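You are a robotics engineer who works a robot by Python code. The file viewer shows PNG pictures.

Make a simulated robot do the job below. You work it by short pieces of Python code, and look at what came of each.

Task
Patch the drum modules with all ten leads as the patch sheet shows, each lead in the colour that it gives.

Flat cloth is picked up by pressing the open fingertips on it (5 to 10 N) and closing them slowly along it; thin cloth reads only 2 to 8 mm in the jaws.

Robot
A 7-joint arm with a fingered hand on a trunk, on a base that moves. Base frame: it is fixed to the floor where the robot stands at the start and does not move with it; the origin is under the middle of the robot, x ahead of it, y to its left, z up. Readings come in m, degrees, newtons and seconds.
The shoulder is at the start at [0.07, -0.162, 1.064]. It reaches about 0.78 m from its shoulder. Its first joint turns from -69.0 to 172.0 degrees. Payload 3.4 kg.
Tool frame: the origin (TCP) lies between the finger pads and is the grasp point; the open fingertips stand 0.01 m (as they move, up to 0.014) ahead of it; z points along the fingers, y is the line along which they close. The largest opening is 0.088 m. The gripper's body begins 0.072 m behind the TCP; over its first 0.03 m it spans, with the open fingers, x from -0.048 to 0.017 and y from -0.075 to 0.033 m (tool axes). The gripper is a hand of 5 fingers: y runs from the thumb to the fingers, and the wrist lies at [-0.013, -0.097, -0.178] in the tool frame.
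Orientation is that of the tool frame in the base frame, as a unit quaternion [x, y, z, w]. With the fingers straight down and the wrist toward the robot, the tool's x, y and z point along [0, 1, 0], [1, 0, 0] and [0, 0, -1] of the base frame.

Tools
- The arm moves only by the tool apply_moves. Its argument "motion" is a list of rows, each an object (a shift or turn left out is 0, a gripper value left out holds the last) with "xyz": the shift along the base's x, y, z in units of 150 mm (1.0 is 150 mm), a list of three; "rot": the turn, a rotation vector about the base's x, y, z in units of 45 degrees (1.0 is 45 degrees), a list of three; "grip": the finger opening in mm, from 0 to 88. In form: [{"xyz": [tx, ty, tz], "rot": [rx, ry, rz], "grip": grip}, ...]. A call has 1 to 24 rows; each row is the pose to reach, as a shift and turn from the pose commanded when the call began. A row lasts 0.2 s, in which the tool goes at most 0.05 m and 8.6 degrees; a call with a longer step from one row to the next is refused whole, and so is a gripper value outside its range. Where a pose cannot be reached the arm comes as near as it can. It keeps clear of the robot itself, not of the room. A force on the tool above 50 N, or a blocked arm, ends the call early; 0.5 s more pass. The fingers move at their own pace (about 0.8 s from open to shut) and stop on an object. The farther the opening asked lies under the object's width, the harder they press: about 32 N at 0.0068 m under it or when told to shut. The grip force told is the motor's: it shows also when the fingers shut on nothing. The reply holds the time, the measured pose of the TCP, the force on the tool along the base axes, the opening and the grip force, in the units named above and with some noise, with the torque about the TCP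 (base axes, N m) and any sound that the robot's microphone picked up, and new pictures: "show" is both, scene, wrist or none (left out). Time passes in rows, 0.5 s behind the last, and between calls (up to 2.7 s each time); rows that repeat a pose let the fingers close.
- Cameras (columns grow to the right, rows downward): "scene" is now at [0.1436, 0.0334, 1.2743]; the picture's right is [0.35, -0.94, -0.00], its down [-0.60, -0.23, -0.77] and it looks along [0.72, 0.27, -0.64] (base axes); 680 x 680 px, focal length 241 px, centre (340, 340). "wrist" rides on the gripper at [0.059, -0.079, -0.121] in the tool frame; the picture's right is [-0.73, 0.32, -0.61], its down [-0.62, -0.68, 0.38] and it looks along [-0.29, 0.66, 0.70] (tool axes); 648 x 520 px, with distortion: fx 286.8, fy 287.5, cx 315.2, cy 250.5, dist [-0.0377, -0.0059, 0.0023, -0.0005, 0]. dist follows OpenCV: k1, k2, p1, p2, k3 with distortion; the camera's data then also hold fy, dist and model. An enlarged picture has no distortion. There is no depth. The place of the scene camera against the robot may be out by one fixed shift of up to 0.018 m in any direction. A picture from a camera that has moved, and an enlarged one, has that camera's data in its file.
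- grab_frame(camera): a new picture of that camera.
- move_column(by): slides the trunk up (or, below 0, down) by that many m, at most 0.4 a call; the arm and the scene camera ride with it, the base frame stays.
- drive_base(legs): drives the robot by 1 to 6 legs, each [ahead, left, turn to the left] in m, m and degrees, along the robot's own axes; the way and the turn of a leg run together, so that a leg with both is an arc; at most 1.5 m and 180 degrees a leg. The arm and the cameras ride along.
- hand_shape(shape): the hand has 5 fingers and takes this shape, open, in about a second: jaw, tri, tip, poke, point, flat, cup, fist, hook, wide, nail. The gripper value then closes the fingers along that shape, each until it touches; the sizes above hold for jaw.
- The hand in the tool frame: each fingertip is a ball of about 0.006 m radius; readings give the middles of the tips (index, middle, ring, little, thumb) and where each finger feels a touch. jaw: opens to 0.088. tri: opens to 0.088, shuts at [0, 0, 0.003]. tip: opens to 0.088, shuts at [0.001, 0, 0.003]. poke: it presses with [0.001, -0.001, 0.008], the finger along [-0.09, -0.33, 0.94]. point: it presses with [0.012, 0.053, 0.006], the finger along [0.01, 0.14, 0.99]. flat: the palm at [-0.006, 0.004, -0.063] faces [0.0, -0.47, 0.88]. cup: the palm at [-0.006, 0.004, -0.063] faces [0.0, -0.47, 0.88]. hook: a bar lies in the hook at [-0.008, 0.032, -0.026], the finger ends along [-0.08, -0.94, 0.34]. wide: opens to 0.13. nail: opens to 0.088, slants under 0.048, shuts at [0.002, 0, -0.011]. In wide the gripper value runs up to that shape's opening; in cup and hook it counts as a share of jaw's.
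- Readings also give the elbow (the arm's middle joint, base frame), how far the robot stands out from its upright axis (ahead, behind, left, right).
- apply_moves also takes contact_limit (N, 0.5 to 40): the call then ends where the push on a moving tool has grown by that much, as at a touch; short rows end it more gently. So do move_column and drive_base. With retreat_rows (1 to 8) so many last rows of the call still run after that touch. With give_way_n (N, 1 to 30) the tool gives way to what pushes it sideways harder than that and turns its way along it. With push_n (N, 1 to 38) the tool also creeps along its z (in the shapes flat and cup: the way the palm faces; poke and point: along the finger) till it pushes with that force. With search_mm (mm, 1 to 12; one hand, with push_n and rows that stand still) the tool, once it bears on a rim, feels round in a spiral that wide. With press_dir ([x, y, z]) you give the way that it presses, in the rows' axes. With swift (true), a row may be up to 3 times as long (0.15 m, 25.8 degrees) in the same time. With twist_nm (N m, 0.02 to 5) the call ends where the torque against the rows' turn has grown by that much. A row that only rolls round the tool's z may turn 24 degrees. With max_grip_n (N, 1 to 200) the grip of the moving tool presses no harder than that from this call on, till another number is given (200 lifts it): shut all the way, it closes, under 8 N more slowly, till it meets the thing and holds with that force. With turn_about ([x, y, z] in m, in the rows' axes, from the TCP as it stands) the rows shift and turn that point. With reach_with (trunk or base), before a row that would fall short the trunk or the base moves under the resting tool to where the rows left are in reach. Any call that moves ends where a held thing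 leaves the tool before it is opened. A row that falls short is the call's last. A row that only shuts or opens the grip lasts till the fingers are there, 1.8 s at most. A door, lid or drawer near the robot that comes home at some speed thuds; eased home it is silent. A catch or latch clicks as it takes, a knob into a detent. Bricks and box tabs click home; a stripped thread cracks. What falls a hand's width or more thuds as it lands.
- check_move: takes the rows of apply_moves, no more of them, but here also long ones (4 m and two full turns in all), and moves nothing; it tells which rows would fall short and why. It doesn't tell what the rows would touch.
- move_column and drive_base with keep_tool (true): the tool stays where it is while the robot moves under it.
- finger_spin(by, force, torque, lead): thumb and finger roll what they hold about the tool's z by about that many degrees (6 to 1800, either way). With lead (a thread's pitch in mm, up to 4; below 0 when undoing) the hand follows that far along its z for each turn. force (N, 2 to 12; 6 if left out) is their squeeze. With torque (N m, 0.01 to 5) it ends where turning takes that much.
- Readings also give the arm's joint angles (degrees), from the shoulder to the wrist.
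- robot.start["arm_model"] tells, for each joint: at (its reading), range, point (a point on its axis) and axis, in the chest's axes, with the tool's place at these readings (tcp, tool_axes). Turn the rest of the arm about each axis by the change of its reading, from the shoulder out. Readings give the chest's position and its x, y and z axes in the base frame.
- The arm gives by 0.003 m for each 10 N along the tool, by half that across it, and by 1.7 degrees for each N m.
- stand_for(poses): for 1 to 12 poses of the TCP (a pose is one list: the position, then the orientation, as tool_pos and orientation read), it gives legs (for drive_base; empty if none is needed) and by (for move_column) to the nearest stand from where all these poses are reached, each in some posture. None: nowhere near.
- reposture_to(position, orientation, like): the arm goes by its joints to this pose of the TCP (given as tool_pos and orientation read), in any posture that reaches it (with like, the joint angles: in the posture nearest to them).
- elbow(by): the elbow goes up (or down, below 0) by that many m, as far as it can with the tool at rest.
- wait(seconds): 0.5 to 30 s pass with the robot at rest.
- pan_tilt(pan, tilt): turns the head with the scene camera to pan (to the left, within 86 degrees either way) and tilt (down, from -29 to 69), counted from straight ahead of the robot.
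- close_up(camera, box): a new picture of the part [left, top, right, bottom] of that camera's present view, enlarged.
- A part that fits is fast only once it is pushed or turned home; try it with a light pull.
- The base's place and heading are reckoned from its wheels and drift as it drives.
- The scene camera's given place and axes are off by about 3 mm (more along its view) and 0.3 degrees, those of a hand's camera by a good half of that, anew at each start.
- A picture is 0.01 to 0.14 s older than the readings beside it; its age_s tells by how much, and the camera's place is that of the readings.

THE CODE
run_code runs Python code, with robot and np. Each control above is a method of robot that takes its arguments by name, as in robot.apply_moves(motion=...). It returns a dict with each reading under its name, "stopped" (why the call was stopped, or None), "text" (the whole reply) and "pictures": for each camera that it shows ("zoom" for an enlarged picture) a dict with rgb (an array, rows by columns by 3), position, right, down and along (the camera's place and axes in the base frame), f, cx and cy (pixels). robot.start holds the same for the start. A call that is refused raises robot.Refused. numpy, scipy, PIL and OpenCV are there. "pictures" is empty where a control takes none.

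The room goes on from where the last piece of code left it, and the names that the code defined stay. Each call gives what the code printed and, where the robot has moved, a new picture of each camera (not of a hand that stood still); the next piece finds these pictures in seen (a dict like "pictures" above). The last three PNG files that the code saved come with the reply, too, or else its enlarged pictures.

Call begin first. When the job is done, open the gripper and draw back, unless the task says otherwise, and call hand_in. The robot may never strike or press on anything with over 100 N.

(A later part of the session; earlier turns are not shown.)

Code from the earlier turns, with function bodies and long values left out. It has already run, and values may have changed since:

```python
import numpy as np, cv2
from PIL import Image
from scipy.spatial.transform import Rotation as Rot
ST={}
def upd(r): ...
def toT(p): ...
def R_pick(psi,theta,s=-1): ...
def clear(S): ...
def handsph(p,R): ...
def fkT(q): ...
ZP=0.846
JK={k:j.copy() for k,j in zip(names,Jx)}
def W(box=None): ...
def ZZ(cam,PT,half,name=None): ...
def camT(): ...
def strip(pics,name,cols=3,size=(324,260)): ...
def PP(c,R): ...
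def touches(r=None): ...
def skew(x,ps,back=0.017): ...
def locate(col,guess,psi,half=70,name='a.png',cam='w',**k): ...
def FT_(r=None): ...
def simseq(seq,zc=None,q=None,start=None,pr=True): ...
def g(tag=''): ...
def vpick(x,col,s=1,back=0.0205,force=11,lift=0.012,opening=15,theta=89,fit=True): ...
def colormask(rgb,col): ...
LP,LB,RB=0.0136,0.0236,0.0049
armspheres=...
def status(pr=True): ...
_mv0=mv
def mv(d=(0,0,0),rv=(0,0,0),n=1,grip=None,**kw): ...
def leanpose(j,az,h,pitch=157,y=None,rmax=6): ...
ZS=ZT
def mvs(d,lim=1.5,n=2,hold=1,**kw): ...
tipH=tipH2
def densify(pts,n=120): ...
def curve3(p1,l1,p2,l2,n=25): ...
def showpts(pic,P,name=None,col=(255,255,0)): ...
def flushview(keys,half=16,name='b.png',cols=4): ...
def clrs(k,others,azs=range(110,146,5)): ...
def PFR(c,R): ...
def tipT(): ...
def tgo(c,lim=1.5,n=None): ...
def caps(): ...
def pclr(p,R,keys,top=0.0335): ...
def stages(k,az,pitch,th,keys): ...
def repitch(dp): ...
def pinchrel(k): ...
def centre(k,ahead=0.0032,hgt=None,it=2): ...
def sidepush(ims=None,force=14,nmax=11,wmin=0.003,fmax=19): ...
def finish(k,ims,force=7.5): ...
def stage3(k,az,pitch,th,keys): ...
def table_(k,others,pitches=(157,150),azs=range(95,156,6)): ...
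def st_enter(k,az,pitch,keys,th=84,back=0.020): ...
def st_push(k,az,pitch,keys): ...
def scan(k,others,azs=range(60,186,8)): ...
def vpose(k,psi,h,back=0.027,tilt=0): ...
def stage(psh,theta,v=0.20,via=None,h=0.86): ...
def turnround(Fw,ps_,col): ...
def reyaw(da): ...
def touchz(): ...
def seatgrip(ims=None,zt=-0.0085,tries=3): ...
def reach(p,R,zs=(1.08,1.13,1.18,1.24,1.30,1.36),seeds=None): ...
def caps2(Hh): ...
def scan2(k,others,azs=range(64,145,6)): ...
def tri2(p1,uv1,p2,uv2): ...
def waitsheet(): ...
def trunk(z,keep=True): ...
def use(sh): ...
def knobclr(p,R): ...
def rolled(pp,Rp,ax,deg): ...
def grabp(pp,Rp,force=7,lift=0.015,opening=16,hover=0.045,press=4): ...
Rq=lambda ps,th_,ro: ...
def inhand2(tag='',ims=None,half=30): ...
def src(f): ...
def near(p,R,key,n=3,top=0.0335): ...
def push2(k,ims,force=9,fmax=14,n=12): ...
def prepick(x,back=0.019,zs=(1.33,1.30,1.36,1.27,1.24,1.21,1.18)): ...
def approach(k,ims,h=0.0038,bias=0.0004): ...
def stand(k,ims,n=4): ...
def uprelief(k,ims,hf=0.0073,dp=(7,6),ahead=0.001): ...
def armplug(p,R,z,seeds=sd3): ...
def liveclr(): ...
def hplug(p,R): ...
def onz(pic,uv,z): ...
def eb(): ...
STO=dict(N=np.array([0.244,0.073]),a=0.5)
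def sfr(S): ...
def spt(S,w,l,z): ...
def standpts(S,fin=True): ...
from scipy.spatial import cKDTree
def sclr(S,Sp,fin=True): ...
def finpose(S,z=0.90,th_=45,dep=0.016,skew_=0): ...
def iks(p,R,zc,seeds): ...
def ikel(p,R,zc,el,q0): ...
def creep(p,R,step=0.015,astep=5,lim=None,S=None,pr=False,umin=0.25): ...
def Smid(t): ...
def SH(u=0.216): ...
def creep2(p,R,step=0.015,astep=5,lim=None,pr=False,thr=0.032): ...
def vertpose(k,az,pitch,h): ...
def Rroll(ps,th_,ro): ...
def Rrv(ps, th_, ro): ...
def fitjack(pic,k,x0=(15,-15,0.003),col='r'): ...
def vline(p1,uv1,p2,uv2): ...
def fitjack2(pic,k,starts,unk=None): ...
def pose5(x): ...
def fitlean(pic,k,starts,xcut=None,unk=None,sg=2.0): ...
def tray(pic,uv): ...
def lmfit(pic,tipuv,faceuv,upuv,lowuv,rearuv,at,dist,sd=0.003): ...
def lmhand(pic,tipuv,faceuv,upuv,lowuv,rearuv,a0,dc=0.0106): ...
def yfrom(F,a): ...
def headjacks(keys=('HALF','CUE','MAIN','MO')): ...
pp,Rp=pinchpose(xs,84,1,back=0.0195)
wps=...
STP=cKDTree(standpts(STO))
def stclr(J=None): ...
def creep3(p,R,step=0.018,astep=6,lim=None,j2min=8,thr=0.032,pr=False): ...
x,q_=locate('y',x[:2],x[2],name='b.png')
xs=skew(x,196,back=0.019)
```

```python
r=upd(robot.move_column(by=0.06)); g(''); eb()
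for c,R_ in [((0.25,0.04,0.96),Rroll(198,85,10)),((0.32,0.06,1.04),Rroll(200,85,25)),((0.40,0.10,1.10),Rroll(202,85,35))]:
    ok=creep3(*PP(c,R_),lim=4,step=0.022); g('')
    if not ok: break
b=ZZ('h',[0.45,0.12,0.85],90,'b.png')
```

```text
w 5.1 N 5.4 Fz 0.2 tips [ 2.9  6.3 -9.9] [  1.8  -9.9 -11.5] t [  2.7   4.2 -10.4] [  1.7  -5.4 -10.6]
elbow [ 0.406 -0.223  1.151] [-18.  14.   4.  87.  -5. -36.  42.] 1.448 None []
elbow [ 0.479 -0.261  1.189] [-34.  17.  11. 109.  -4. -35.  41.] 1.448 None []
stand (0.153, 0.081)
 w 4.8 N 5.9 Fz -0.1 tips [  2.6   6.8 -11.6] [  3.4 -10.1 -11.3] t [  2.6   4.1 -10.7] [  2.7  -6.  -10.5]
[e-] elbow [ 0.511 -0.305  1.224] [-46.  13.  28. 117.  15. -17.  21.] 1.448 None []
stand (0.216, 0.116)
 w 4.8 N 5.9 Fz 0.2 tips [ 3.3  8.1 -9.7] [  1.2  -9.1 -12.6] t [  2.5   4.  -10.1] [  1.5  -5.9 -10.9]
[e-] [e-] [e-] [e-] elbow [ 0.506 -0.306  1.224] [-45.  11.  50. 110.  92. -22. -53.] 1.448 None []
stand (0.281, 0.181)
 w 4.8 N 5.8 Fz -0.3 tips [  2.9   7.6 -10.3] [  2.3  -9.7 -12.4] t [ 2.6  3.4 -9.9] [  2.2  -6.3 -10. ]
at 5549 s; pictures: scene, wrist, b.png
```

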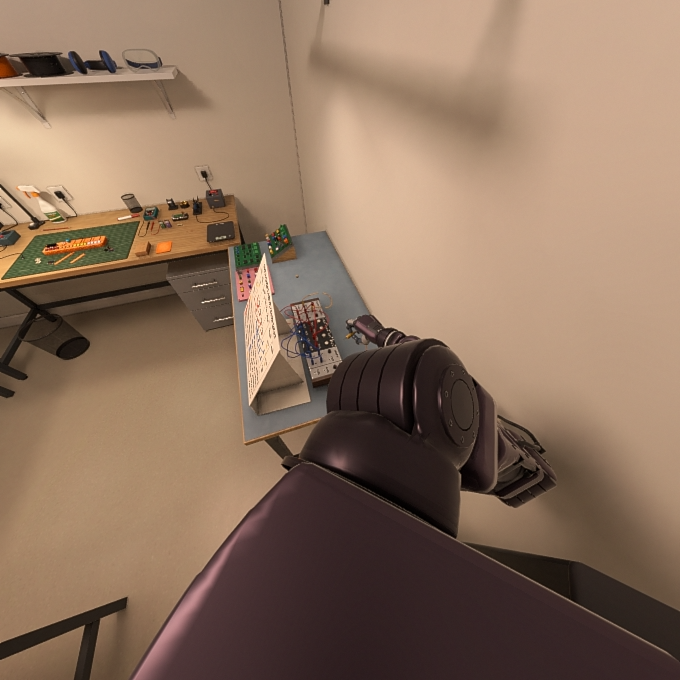

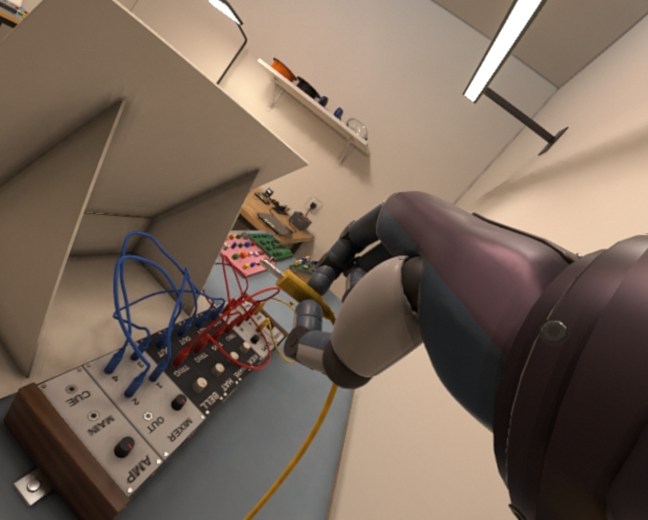

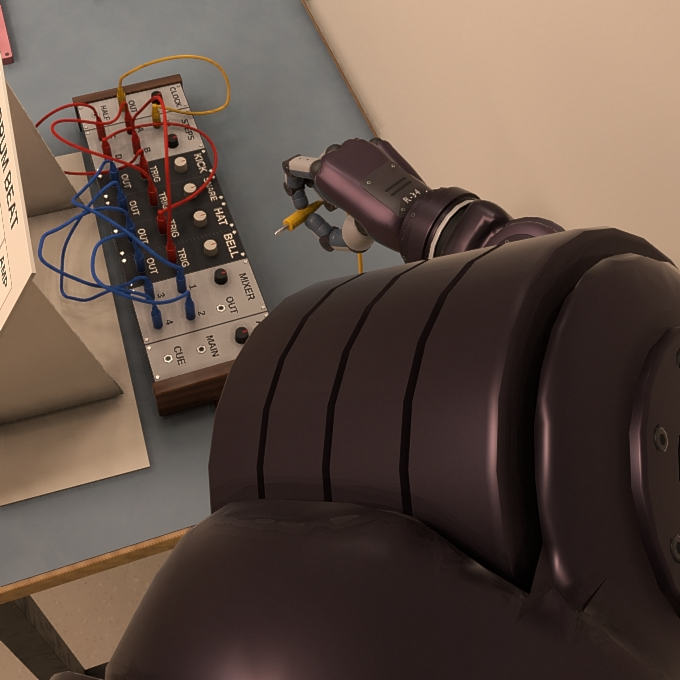

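```python
Rd=Rroll(202,85,38)
ok=creep3(*PP((0.410,0.095,1.158),Rd),lim=3); g('')
if ok:
    upd(robot.wait(seconds=3)); ims=[W([0,0,648,520])]
    for c,R_ in [((0.412,0.10,1.132),Rd),((0.430,0.145,1.113),Rd),((0.445,0.185,1.078),Rroll(202,85,30)),((0.45,0.195,1.02),Rroll(202,85,12))]:
        ok=creep3(*PP(c,R_),lim=3,step=0.018); g(''); ims.append(W([0,0,648,520]))
        if not ok: break
    strip(ims,'a.png')
```

```text
[e-] elbow [ 0.507 -0.324  1.226] [-46.   8.  59. 119.  88. -29. -44.] 1.448 None []
stand (0.304, 0.194)
 w 4.8 N 5.6 Fz -0.5 tips [  2.9   7.6 -10.3] [  2.3  -9.7 -12.4] t [ 2.9  4.2 -9.1] [  3.3  -6.5 -10.2]
elbow [ 0.492 -0.318  1.214] [-43.   8.  58. 114.  93. -30. -53.] 1.448 None []
stand (0.299, 0.195)
 w 4.8 N 5.9 Fz 1.0 tips [  2.9   7.6 -10.3] [  2.3  -9.7 -12.4] t [ 3.3  3.6 -9. ] [ 3.6 -4.9 -9.3]
elbow [ 0.494 -0.273  1.201] [-37.  14.  58. 102.  96. -32. -58.] 1.448 None []
stand (0.298, 0.212)
 w 4.8 N 6.0 Fz 0.0 tips [  3.7   8.3 -10.5] [  2.3  -9.7 -12.4] t [ 3.5  3.8 -8.5] [  3.   -6.2 -10.4]
elbow [ 0.511 -0.219  1.211] [-34.  24.  54.  88.  93. -33. -54.] 1.447 None []
stand (0.295, 0.229)
 w 5.0 N 6.0 Fz 0.3 tips [  3.7   6.8 -10.7] [  3.5  -9.  -11.8] t [ 2.4  4.5 -9.2] [ 3.4 -6.  -9.9]
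[e-] elbow [ 0.503 -0.175  1.218] [-29.  31.  48.  78.  74. -40. -37.] 1.447 None []
stand (0.275, 0.224)
 w 5.5 N 3.1 Fz -0.3 tips [  2.7   7.7 -10.2] [  3.5  -9.  -11.8] t [ 3.7  5.1 -8.7] [  2.7  -6.6 -10. ]
at 5573 s; pictures: scene, wrist, a.png
```

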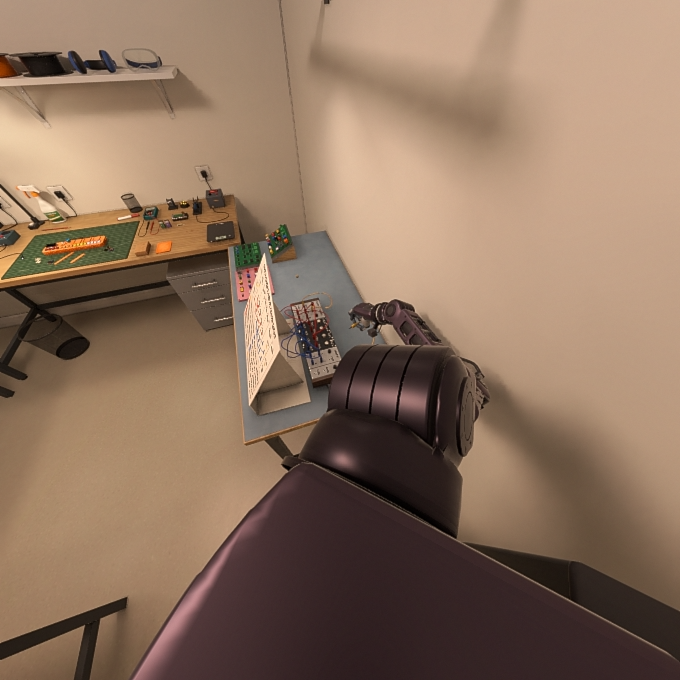

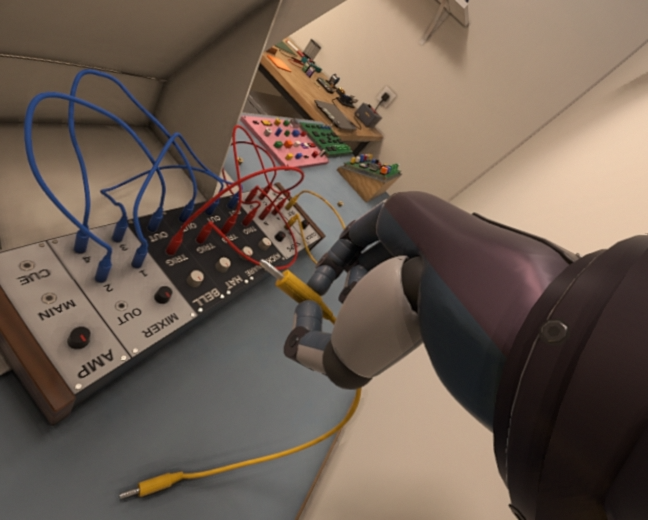

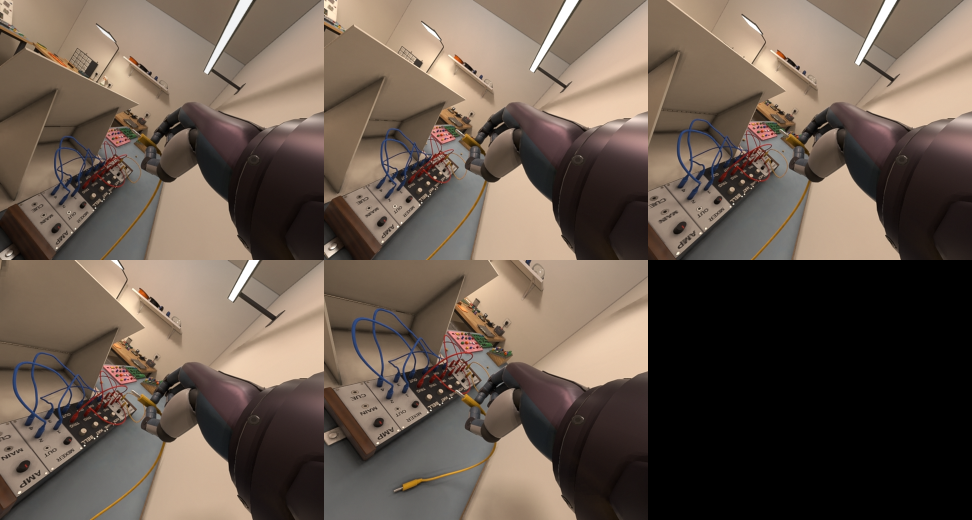

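```python
w_=W(); import copy
sw=seen['wrist']
def tailfind(pic):
    m=colormask(pic['rgb'],'y')>0.5; d=cv2.distanceTransform(m.astype('uint8'),cv2.DIST_L2,3); return m,d
Image.fromarray(w_['rgb']).save('a.png')
z=ZZ('w',onz(sw,(155,484),ZS+RB),50,'b.png')
print(onz(sw,(121,495),ZS+RB),onz(sw,(140,489),ZS+RB),onz(sw,(183,476),ZS+RB))
```

```text
[0.4728 0.1259 0.8049] [0.4798 0.1373 0.8049] [0.4978 0.1653 0.8049]
at 5573 s; pictures: a.png, b.png
```

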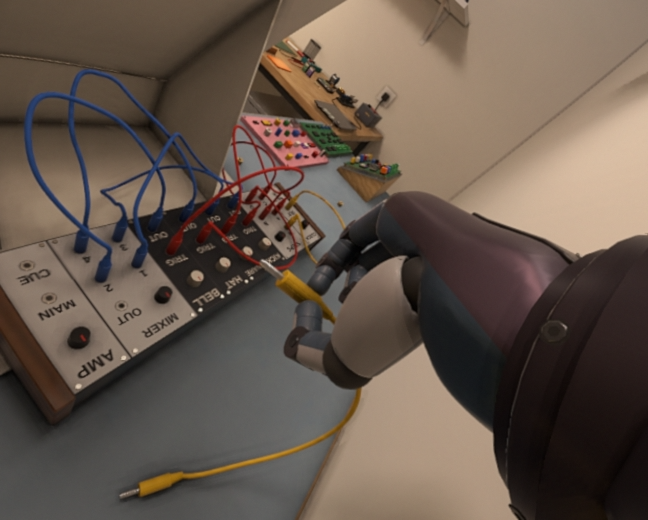

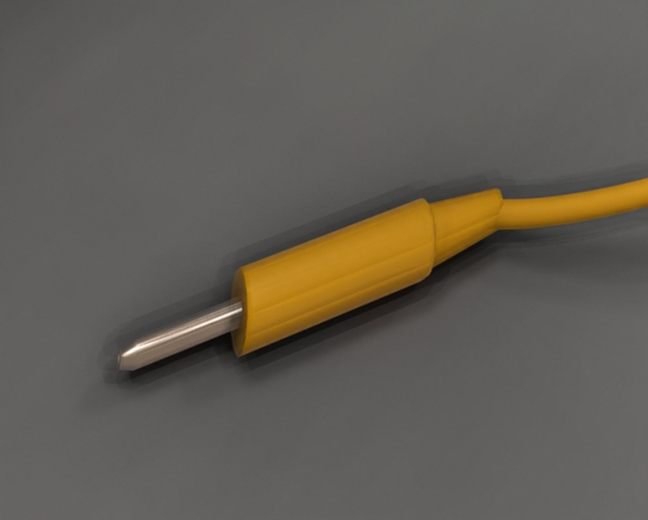

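```python
ims=[]; xt=np.array([0.480,0.137,-123.])
for c,R_ in [((0.45,0.19,0.975),Rroll(202,88,4)),((0.45,0.18,0.93),Rroll(204,90,0))]:
    ok=creep3(*PP(c,R_),lim=3,step=0.016); g(''); ims.append(W([0,0,648,520]))
    try: xt,q_=locate('y',xt[:2],xt[2],half=55,name=None,search=0.016)
    except Exception as e_: print(e_)
    if not ok: break
strip(ims,'a.png',cols=2)
```

```text
elbow [ 0.494 -0.154  1.214] [-25.  34.  42.  72.  66. -41. -33.] 1.447 None []
stand (0.257, 0.218)
 w 5.5 N 3.2 Fz -0.3 tips [  2.7   7.7 -10.2] [  3.5  -9.  -11.8] t [ 3.3  4.  -9. ] [ 3.  -5.6 -9.7]
plug [   0.4795    0.1359 -120.3881] fit 0.91 238
elbow [ 0.48  -0.144  1.208] [-21.  34.  37.  63.  65. -38. -39.] 1.447 None []
stand (0.246, 0.222)
 w 5.5 N 3.4 Fz -0.1 tips [  2.7   7.7 -10.2] [  3.5  -9.  -11.8] t [ 3.   4.4 -9.4] [ 2.7 -5.9 -9.6]
plug [   0.4806    0.1358 -120.5642] fit 0.89 238
at 5581 s; pictures: scene, wrist, a.png
```

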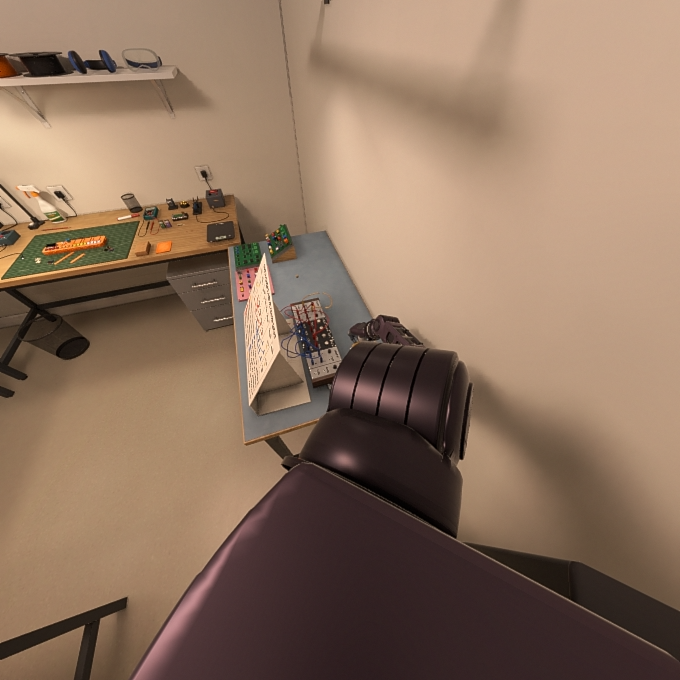

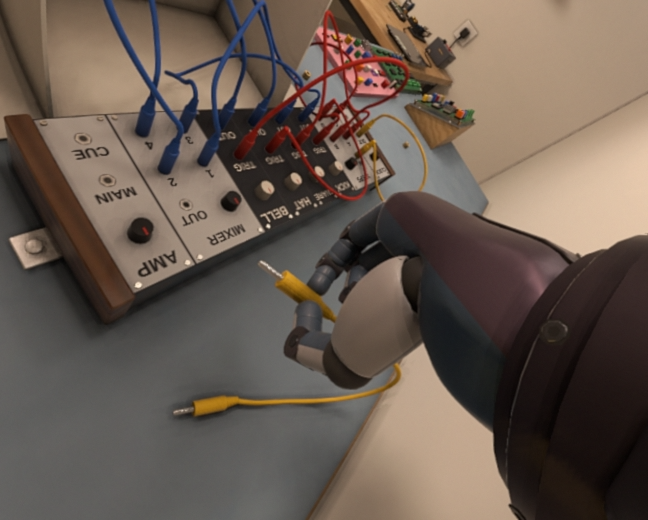

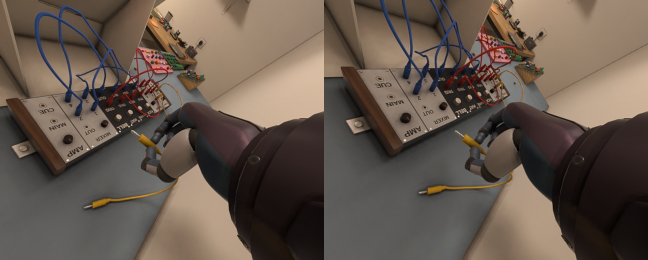

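```python
upd(robot.elbow(by=-0.015)); trunk(1.32); eb()
k='MO'; j=JK[k]; az=132
wps=[PP([0.44,0.19,0.93],R_pick(238,106,1)),PP([0.42,0.195,0.925],R_pick(-85,128,1)),PP([0.395,0.195,0.92],R_pick(-60,146,1))]
for w in wps:
    ok=creep3(*w,lim=3,step=0.018,astep=7); g('')
    if not ok: break
b=ZZ('h',[0.42,0.18,0.85],70,'b.png')
```

```text
elbow [ 0.513 -0.167  1.096] [-29.  33.  53.  91.  55. -61. -21.] 1.319 None []
[e-] elbow [ 0.511 -0.151  1.102] [-28.  36.  50.  86.  66. -60. -63.] 1.318 None []
stand (0.26, 0.188)
 w 5.5 N 3.1 Fz 0.6 tips [  2.7   7.7 -10.2] [  3.5  -9.  -11.8] t [ 2.9  4.2 -8.9] [  3.7  -5.2 -10. ]
elbow [ 0.507 -0.151  1.096] [ -26.   35.   50.   79.   88.  -62. -121.] 1.318 None []
stand (0.27, 0.164)
 w 5.5 N 3.3 Fz 0.5 tips [  2.7   7.7 -10.2] [  3.5  -9.  -11.8] t [ 3.   4.1 -8.8] [ 2.7 -5.2 -9.9]
elbow [ 0.496 -0.119  1.103] [ -21.   40.   44.   60.  110.  -74. -165.] 1.32 None []
stand (0.257, 0.152)
 w 5.5 N 2.7 Fz -0.4 tips [  2.7   7.7 -10.2] [  3.5  -9.  -11.8] t [ 2.9  4.6 -8.7] [ 3.7 -5.1 -9.3]
at 5598 s; pictures: scene, wrist, b.png
```

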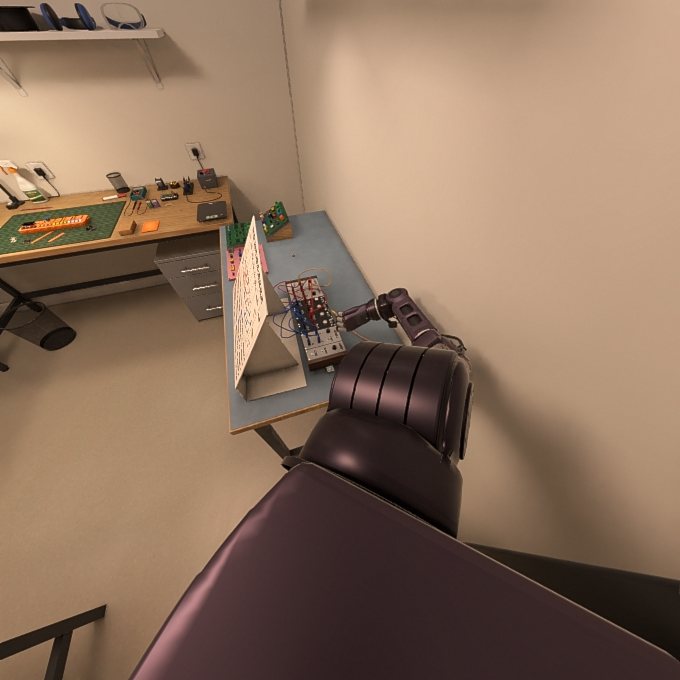

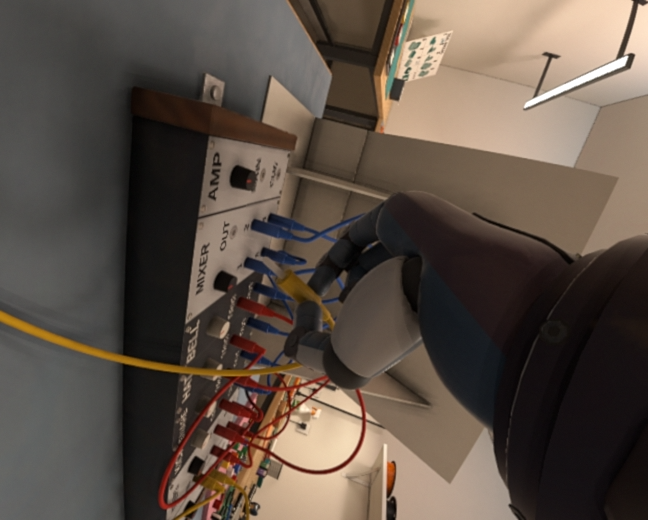

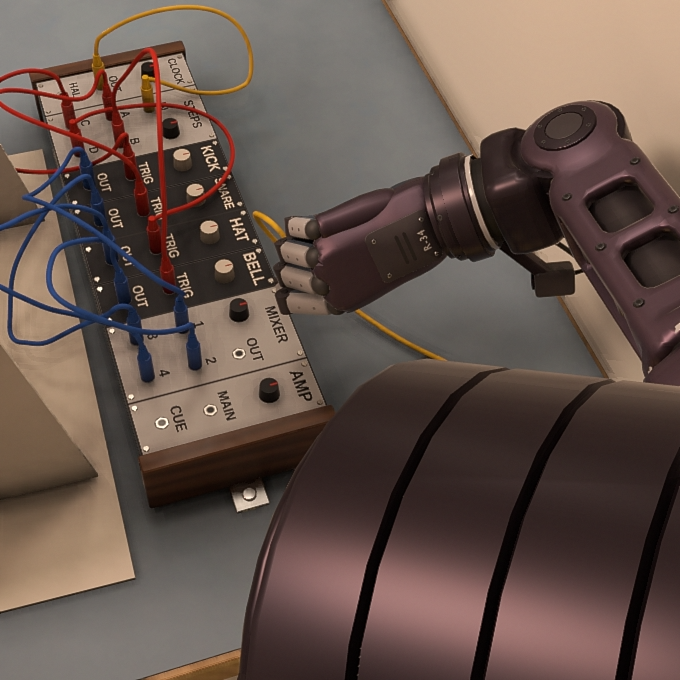

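```python
for az in (122,128,134):
  for z_ in (1.26,1.2,1.14):
    ST['marg']=0; seq=[leanpose([j[0]+0.02,j[1]],az-4,0.034,148),('z',z_),leanpose(j,az,0.025,152),leanpose(j,az,-0.004,154)]
    print('az',az,'z',z_); simseq(seq)
```

```text
az 122 z 1.26
[0.357 0.213 0.907] [ -12.   35.   47.   58.  102.  -76. -163.] err 0.0000 arm {'wall': 0.04} hand {}
z 1.26 [ -18.   36.   51.   73.  102.  -75. -150.] err 0.0000 {'wall': 0.058}
[0.336 0.21  0.899] [ -15.   35.   49.   71.  103.  -77. -157.] err 0.0000 arm {} hand {}
[0.337 0.209 0.871] [ -12.   33.   48.   63.  104.  -78. -165.] err 0.0000 arm {} hand {'case': 0.021}
az 122 z 1.2
[0.357 0.213 0.907] [ -12.   35.   47.   58.  102.  -76. -163.] err 0.0000 arm {'wall': 0.04} hand {}
z 1.2 [ -22.   38.   55.   83.  103.  -75. -139.] err 0.0000 {'wall': 0.044}
[0.336 0.21  0.899] [ -19.   37.   53.   82.  104.  -76. -145.] err 0.0000 arm {'wall': 0.056} hand {}
[0.337 0.209 0.871] [ -17.   35.   52.   77.  105.  -77. -153.] err 0.0000 arm {} hand {'case': 0.021}
az 122 z 1.14
[0.357 0.213 0.907] [ -12.   35.   47.   58.  102.  -76. -163.] err 0.0000 arm {'wall': 0.04} hand {}
z 1.14 [ -25.   42.   60.   91.  104.  -76. -129.] err 0.0000 {'wall': 0.029}
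[0.336 0.21  0.899] [ -20.   39.   58.   90.  104.  -79. -134.] err 0.0000 arm {'wall': 0.033} hand {}
[0.337 0.209 0.871] [ -19.   36.   57.   87.  104.  -78. -141.] err 0.0000 arm {'wall': 0.056} hand {'case': 0.021}
az 128 z 1.26
[0.355 0.211 0.907] [ -10.   39.   43.   51.  105.  -80. -168.] err 0.0000 arm {'wall': 0.04} hand {}
z 1.26 [ -17.   40.   48.   67.  107.  -79. -155.] err 0.0000 {'wall': 0.053}
[0.334 0.209 0.899] [ -14.   39.   45.   65.  108.  -81. -162.] err 0.0000 arm {} hand {}
[0.335 0.208 0.871] [ -12.   39.   42.   56.  110.  -81. -171.] err 0.0000 arm {} hand {'case': 0.021}
az 128 z 1.2
[0.355 0.211 0.907] [ -10.   39.   43.   51.  105.  -80. -168.] err 0.0000 arm {'wall': 0.04} hand {}
z 1.2 [ -22.   42.   53.   78.  108.  -79. -144.] err 0.0000 {'wall': 0.038}
[0.334 0.209 0.899] [ -19.   41.   50.   76.  109.  -80. -150.] err 0.0000 arm {'wall': 0.043} hand {}
[0.335 0.208 0.871] [ -17.   39.   48.   71.  109.  -81. -158.] err 0.0000 arm {} hand {'case': 0.021}
az 128 z 1.14
[0.355 0.211 0.907] [ -10.   39.   43.   51.  105.  -80. -168.] err 0.0000 arm {'wall': 0.04} hand {}
z 1.14 [ -25.   46.   58.   86.  110.  -80. -135.] err 0.0000 {'wall': 0.023}
[0.334 0.209 0.899] [ -22.   44.   55.   85.  111.  -80. -140.] err 0.0000 arm {'wall': 0.027} hand {}
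[0.335 0.208 0.871] [ -21.   41.   53.   81.  111.  -80. -147.] err 0.0000 arm {'wall': 0.037} hand {'case': 0.021}
az 134 z 1.26
[0.353 0.21  0.907] [ -11.   45.   33.   48.  114.  -81. -172.] err 0.0050 arm {'wall': 0.038} hand {'wall': 0.027}
z 1.26 [ -20.   48.   38.   61.  119.  -79. -163.] err 0.0017 {'wall': 0.042}
[0.333 0.207 0.899] [ -16.   47.   34.   58.  120.  -81. -169.] err 0.0000 arm {'wall': 0.054} hand {}
[0.334 0.206 0.871] [ -14.   43.   35.   56.  116.  -81. -172.] err 0.0083 arm {} hand {'case': 0.021}
az 134 z 1.2
[0.353 0.21  0.907] [ -11.   45.   33.   48.  114.  -81. -172.] err 0.0050 arm {'wall': 0.038} hand {'wall': 0.027}
z 1.2 [ -27.   50.   45.   73.  120.  -78. -153.] err 0.0000 {'wall': 0.019}
[0.333 0.207 0.899] [ -23.   49.   42.   71.  121.  -79. -158.] err 0.0000 arm {'wall': 0.024} hand {}
[0.334 0.206 0.871] [ -20.   47.   39.   65.  121.  -81. -165.] err 0.0000 arm {'wall': 0.035} hand {'case': 0.021}
az 134 z 1.14
[0.353 0.21  0.907] [ -11.   45.   33.   48.  114.  -81. -172.] err 0.0050 arm {'wall': 0.038} hand {'wall': 0.027}
z 1.14 [ -32.   52.   54.   80.  121.  -79. -143.] err 0.0000 {'wall': 0.006}
[0.333 0.207 0.899] [ -28.   51.   50.   79.  122.  -79. -149.] err 0.0000 arm {'wall': 0.01} hand {}
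[0.334 0.206 0.871] [ -25.   49.   47.   75.  122.  -80. -155.] err 0.0000 arm {'wall': 0.019} hand {'case': 0.021}
at 5598 s; pictures: none, as the robot has not moved
```

```python
az=122
ok=creep3(*leanpose([j[0]+0.02,j[1]],az-4,0.034,148),lim=3); g('')
trunk(1.21); eb()
ok=creep3(*leanpose(j,az,0.024,152),lim=2.5); g('')
ims=[]; ST.pop('reg',None); inhand2('MO',ims)
ok=creep3(*leanpose(j,az,0.012,154),lim=2.5); g(''); print(FT_().round(1))
inhand2('MO',ims); e,dv,side,ax=tipH(k); ims.append(W([170,170,390,346])); strip(ims,'a.png')
```

```text
elbow [ 0.475 -0.112  1.09 ] [ -16.   38.   42.   59.  109.  -71. -164.] 1.32 None []
stand (0.245, 0.116)
 w 5.5 N 3.0 Fz 0.6 tips [  2.7   7.7 -10.2] [  3.5  -9.  -11.8] t [  2.8   3.6 -10. ] [ 2.  -5.6 -8.1]
elbow [ 0.484 -0.126  0.978] [ -18.   36.   57.   82.   98.  -80. -140.] 1.209 None []
elbow [ 0.481 -0.123  0.976] [ -17.   35.   54.   80.  102.  -79. -147.] 1.209 None []
stand (0.247, 0.098)
 w 5.5 N 3.4 Fz 0.0 tips [  2.7   7.7 -10.2] [  3.5  -9.  -11.8] t [ 3.4  2.9 -8.3] [ 1.9 -5.  -9.3]
MO hand [-96.8   1.4  19.7  -4.9  -0.6] q 173 grip 0.0055 3.4
   refined [-96.7   1.2  19.8  -4.8  -0.6] 343
elbow [ 0.488 -0.134  0.978] [ -20.   35.   50.   81.  103.  -73. -153.] 1.211 None []
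stand (0.251, 0.094)
 w 5.5 N 2.7 Fz -0.1 tips [  2.7   7.7 -10.2] [  3.5  -9.  -11.8] t [ 3.6  3.5 -9.3] [ 1.7 -5.9 -9.6]
[ 0.8  0.8 -0.1]
MO hand [-98.8  -0.4  19.5  -4.4  -1. ] q 189 grip 0.0055 2.7
   refined [-97.7   0.4  19.9  -4.9  -0.6] 365
tip [ 1.7 -0.2 10.6] depth -1.7 side -0.5 n 2 reg [ 1.2  0.1 -0.7] axis [ 17.4 -26.5] camz 40
at 5611 s; pictures: scene, wrist, a.png
```

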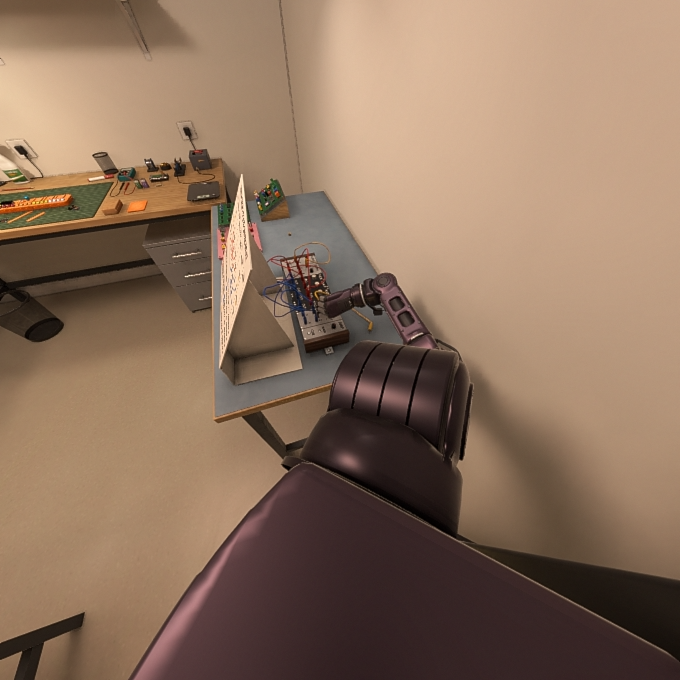

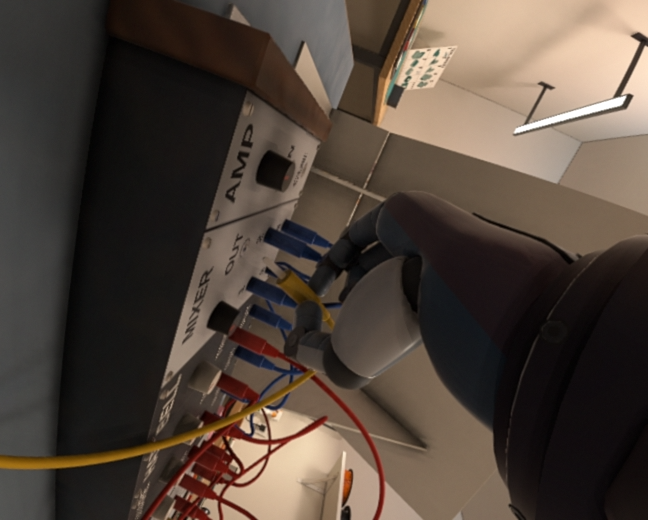

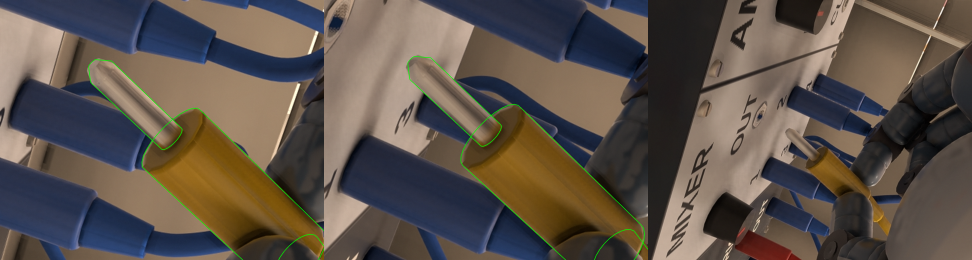

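```python
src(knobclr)
for pit in (154,157):
    p_,R_=leanpose(j,az,-0.0015,pit); print(pit,{a:round(b*1000,1) for a,b in pclr(p_,R_,['1','2','3','4','BT']).items()},knobclr(p_,R_))
ims=[]; e,dv,side,ax=approach(k,ims,h=0.004,bias=0.0006); g(''); print(touches())
ims.append(ZZ('w',[*JK[k],ZP+0.004],18)); strip(ims,'a.png'); Image.fromarray(ims[-1]['rgb']).save('b.png')
```

```text
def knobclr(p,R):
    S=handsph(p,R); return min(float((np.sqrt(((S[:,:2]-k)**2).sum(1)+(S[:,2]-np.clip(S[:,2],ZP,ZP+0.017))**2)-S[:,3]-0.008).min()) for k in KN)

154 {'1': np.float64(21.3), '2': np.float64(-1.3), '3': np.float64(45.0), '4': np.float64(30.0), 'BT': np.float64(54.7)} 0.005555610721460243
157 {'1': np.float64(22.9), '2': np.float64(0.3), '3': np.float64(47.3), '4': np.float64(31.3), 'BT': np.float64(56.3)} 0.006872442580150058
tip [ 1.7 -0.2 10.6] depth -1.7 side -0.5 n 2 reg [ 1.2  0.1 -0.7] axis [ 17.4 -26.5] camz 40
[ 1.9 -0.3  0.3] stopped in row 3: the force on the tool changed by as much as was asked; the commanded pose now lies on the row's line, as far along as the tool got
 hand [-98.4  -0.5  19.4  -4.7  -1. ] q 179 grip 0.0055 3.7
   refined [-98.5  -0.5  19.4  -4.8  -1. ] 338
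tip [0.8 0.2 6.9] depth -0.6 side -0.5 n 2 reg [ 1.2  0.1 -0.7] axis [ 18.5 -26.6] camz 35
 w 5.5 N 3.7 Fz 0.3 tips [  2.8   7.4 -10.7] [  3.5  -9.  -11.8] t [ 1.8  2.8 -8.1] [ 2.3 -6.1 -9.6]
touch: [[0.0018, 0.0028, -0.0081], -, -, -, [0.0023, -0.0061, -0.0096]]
at 5612 s; pictures: scene, wrist, a.png, b.png
```

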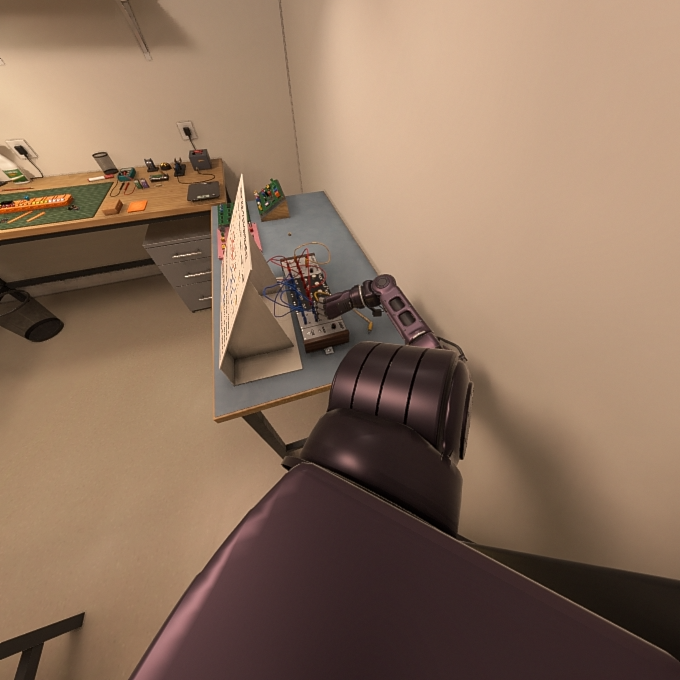

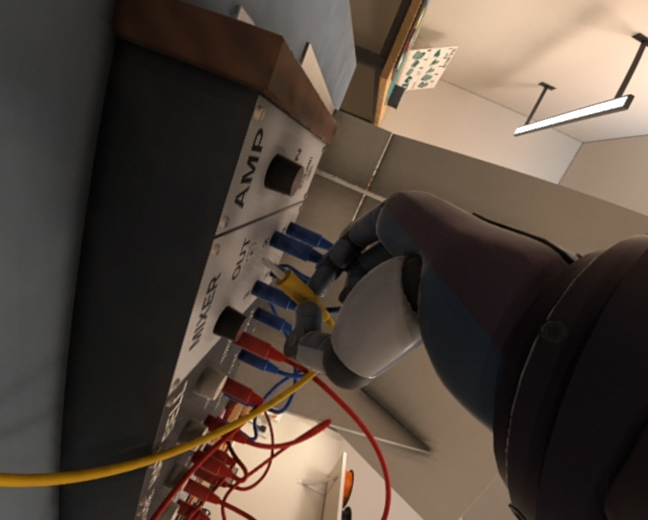

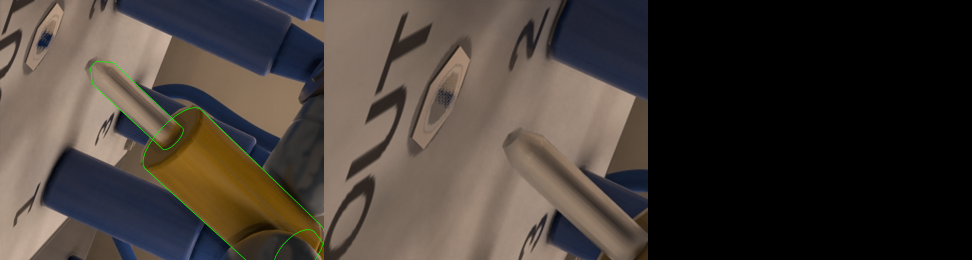

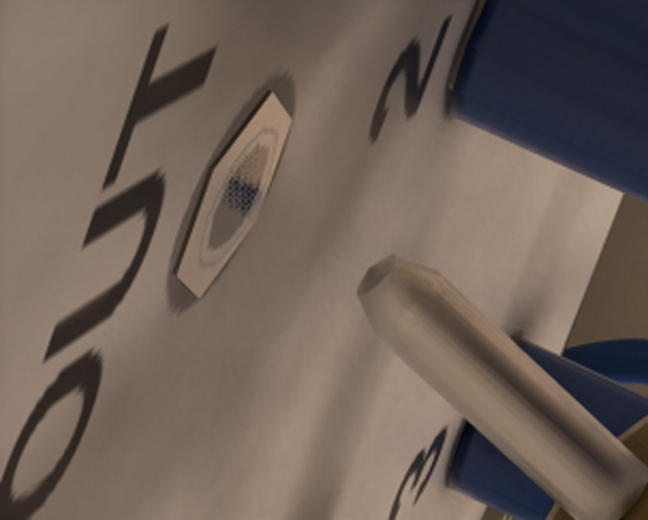

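```python
r=mvs([0.002,0,0.003],lim=0); print(FT_().round(1))
ims=[]; inhand2('',ims)
def leanr(j,az,h,pit,ro):
    p_,R_=leanpose(j,az,h,pit); hz_=np.array([np.cos(np.radians(az)),np.sin(np.radians(az)),0]); Q=Rot.from_rotvec(hz_*ro,degrees=True); c=np.array([j[0],j[1],ZP+h]); return c+Q.apply(p_-c),Q*R_
for az_ in (122,127,131):
  for pit in (154,158):
    for ro in (0,5):
        p_,R_=leanr(j,az_,-0.0015,pit,ro); cl=pclr(p_,R_,['1','2']); cam=p_+R_.apply([0.059,-0.079,-0.121])
        print(az_,pit,ro,{a:round(b*1000,1) for a,b in cl.items()},round(knobclr(p_,R_)*1000,1),'camz',round((cam[2]-ZP)*1000),simseq([(p_,R_)],pr=None),round(ST['marg'],3))
```

```text
[-0.4  0.2 -0.5]
 hand [-98.5  -0.3  19.4  -4.7  -1. ] q 194 grip 0.0055 2.9
   refined [-97.4   0.4  19.7  -5.3  -0.6] 372
122 154 0 {'1': np.float64(21.9), '2': np.float64(-0.8)} 5.9 camz 27 True 0.052
122 154 5 {'1': np.float64(22.1), '2': np.float64(0.2)} 3.8 camz 20 True 0.056
122 158 0 {'1': np.float64(24.0), '2': np.float64(1.4)} 7.7 camz 19 True 0.057
122 158 5 {'1': np.float64(24.3), '2': np.float64(2.4)} 5.7 camz 12 True 0.058
127 154 0 {'1': np.float64(22.6), '2': np.float64(0.8)} 5.7 camz 27 True 0.053
127 154 5 {'1': np.float64(22.5), '2': np.float64(1.8)} 3.8 camz 20 True 0.054
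127 158 0 {'1': np.float64(24.8), '2': np.float64(3.1)} 7.7 camz 19 True 0.056
127 158 5 {'1': np.float64(24.7), '2': np.float64(4.1)} 5.4 camz 12 True 0.056
131 154 0 {'1': np.float64(23.3), '2': np.float64(2.0)} 4.4 camz 27 True 0.051
131 154 5 {'1': np.float64(22.9), '2': np.float64(3.0)} 2.9 camz 20 True 0.053
131 158 0 {'1': np.float64(25.4), '2': np.float64(4.1)} 6.3 camz 19 True 0.053
131 158 5 {'1': np.float64(25.1), '2': np.float64(5.2)} 4.9 camz 12 True 0.053
at 5614 s; pictures: scene, wrist, 11386_zoom.png, 11387_zoom.png, 11390_zoom.png
```

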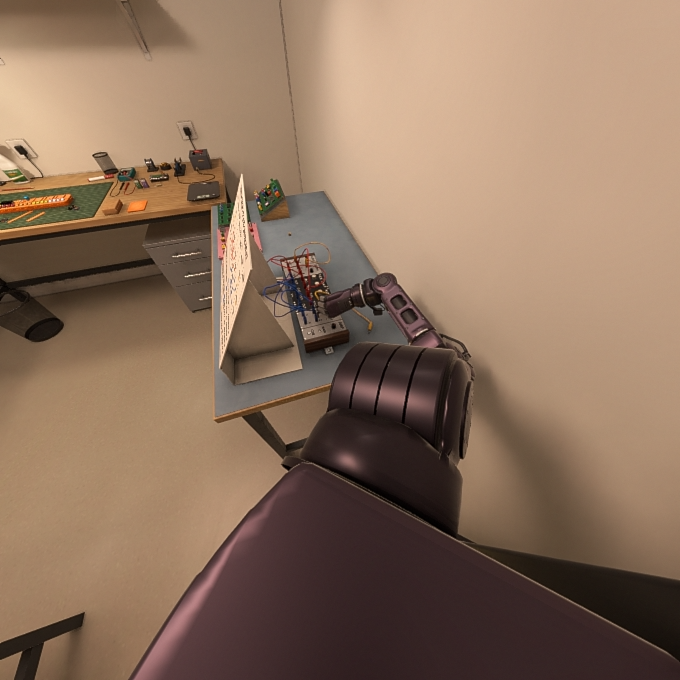

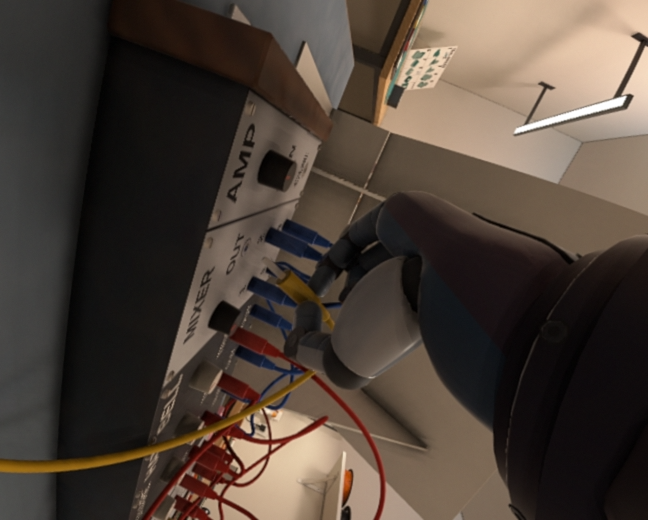

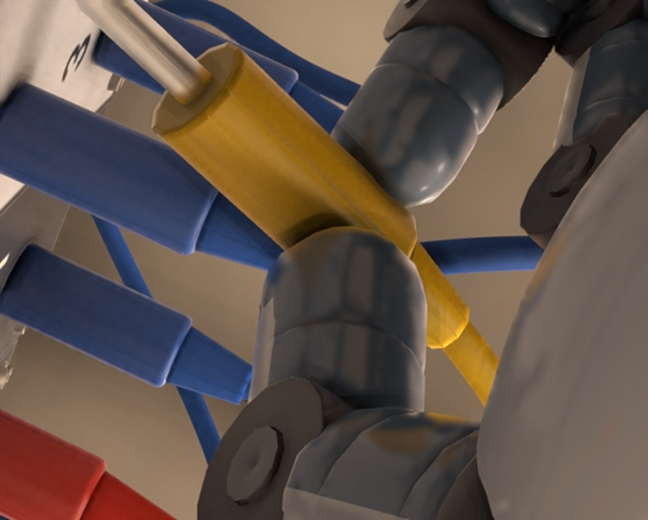

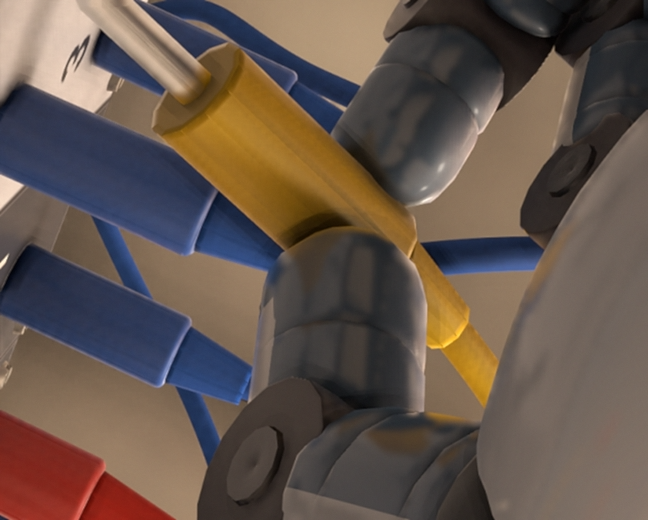

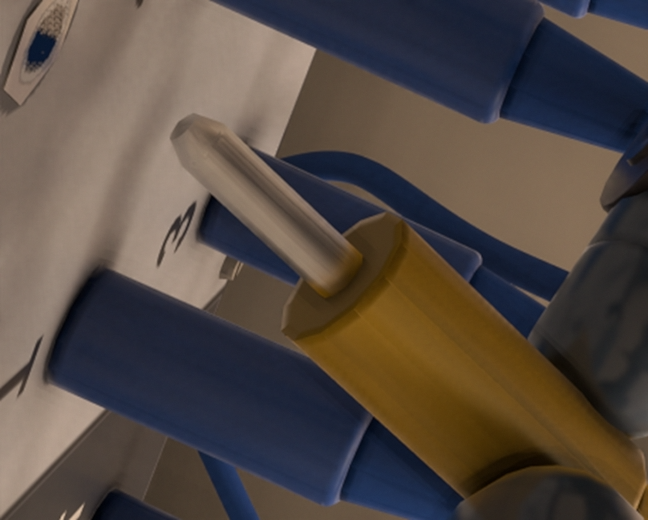

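```python
az=130; p_,R_=leanpose(j,az,0.011,157); ok=creep3(p_,R_,lim=2.5,astep=4); g(''); print(FT_().round(1))
ims=[]; ST.pop('reg',None); inhand2('',ims); e,dv,side,ax=approach(k,ims,h=0.004,bias=0.0006); g(''); print(touches()); eb()
ims.append(ZZ('w',[*JK[k],ZP+0.004],18)); strip(ims,'a.png'); Image.fromarray(ims[-1]['rgb']).save('b.png')
```

```text
elbow [ 0.504 -0.114  1.004] [ -22.   42.   44.   72.  117.  -76. -165.] 1.208 None []
stand (0.248, 0.1)
 w 5.5 N 3.0 Fz -1.0 tips [  2.8   7.4 -10.7] [  3.5  -9.  -11.8] t [ 2.6  2.4 -9.2] [ 0.9 -5.6 -9.4]
[-0.1 -0.1 -1. ]
 hand [-98.6  -0.1  19.3  -4.9  -0.8] q 168 grip 0.0055 3.0
   refined [-96.7   1.4  19.7  -5.2  -0.7] 333
tip [ 0.6 -0.9 10.1] depth -0.8 side 0.7 n 2 reg [ 0.6  1.7 -1.1] axis [ 17.6 -22.3] camz 32
[-0.2  0.3  0.6] None
 hand [-98.3  -0.2  19.3  -4.9  -0.8] q 162 grip 0.0055 3.6
   refined [-96.3   1.4  19.7  -5.1  -0.7] 319
tip [-0.4  2.6  4.5] depth 1.0 side -2.4 n 1 reg [ 0.6  1.7 -1.1] axis [ 17.4 -22.1] camz 27
 w 5.5 N 3.6 Fz 0.6 tips [  2.8   7.4 -10.7] [  3.5  -9.  -11.8] t [ 3.5  3.2 -8.9] [ 2.4 -6.3 -9.4]
touch: [[0.0035, 0.0032, -0.0089], -, -, -, [0.0024, -0.0063, -0.0094]]
elbow [ 0.506 -0.11   1.01 ] [ -23.   44.   41.   71.  120.  -74. -167.] 1.211 None []
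at 5618 s; pictures: scene, wrist, a.png, b.png
```

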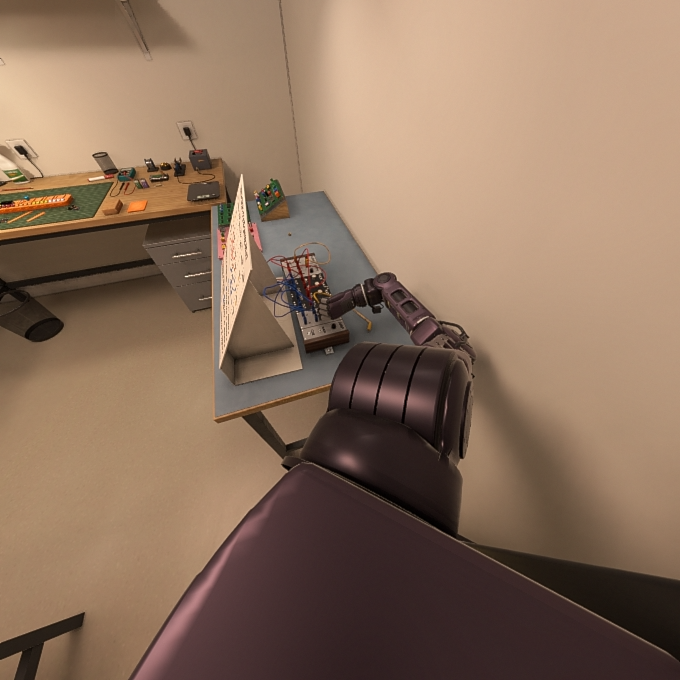

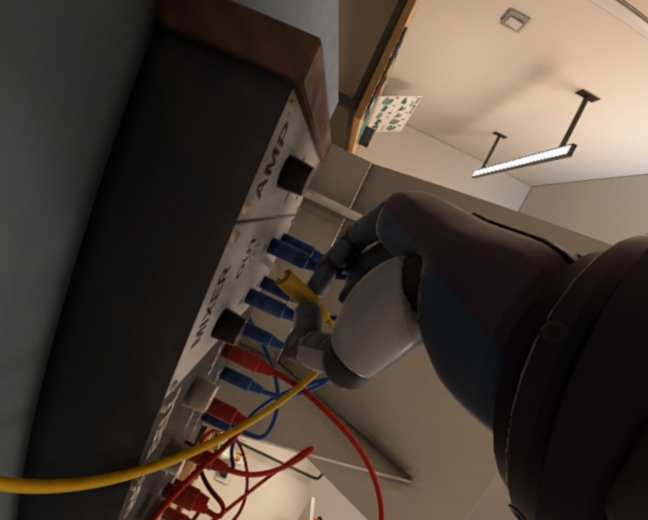

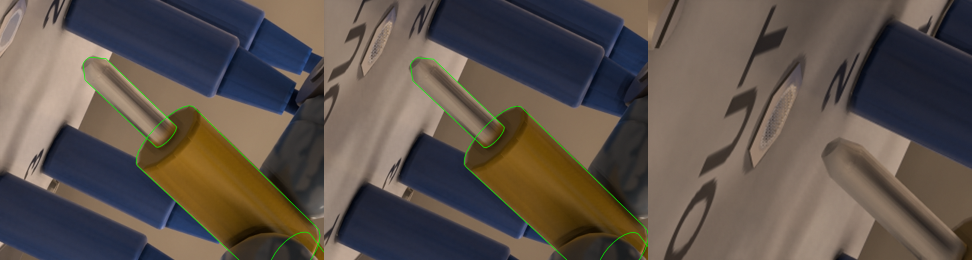

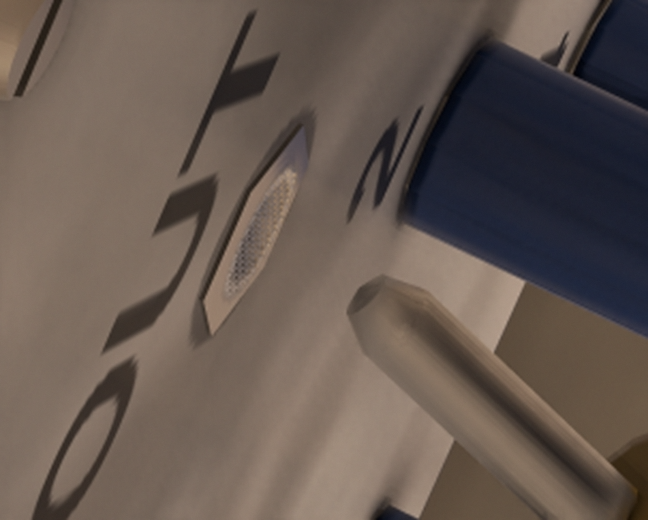

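```python
ims=[]; mvs(side*0.0004+[0,0,-0.0016],lim=0); print(FT_().round(1)); ims.append(ZZ('w',[*JK[k],ZP+0.004],18))
for i in range(2):
    r=mv([0,0,-0.0012],n=2); print(FT_().round(1),r['grip_width'],end=' | '); ims.append(ZZ('w',[*JK[k],ZP+0.004],18))
    if r['force'][2]>3: break
g(''); strip(ims,'a.png'); Image.fromarray(ims[-1]['rgb']).save('b.png')
```

```text
[1.1 0.7 0.3]
[-0.6  0.8  0.6] 0.0055 | [ 0.3  0.9 -0.7] 0.0055 |  w 5.5 N 3.3 Fz -0.7 tips [  2.8   7.4 -10.7] [  3.5  -9.  -11.8] t [ 3.6  2.9 -8.9] [ 2.6 -5.5 -8.9]
at 5620 s; pictures: scene, wrist, a.png, b.png
```

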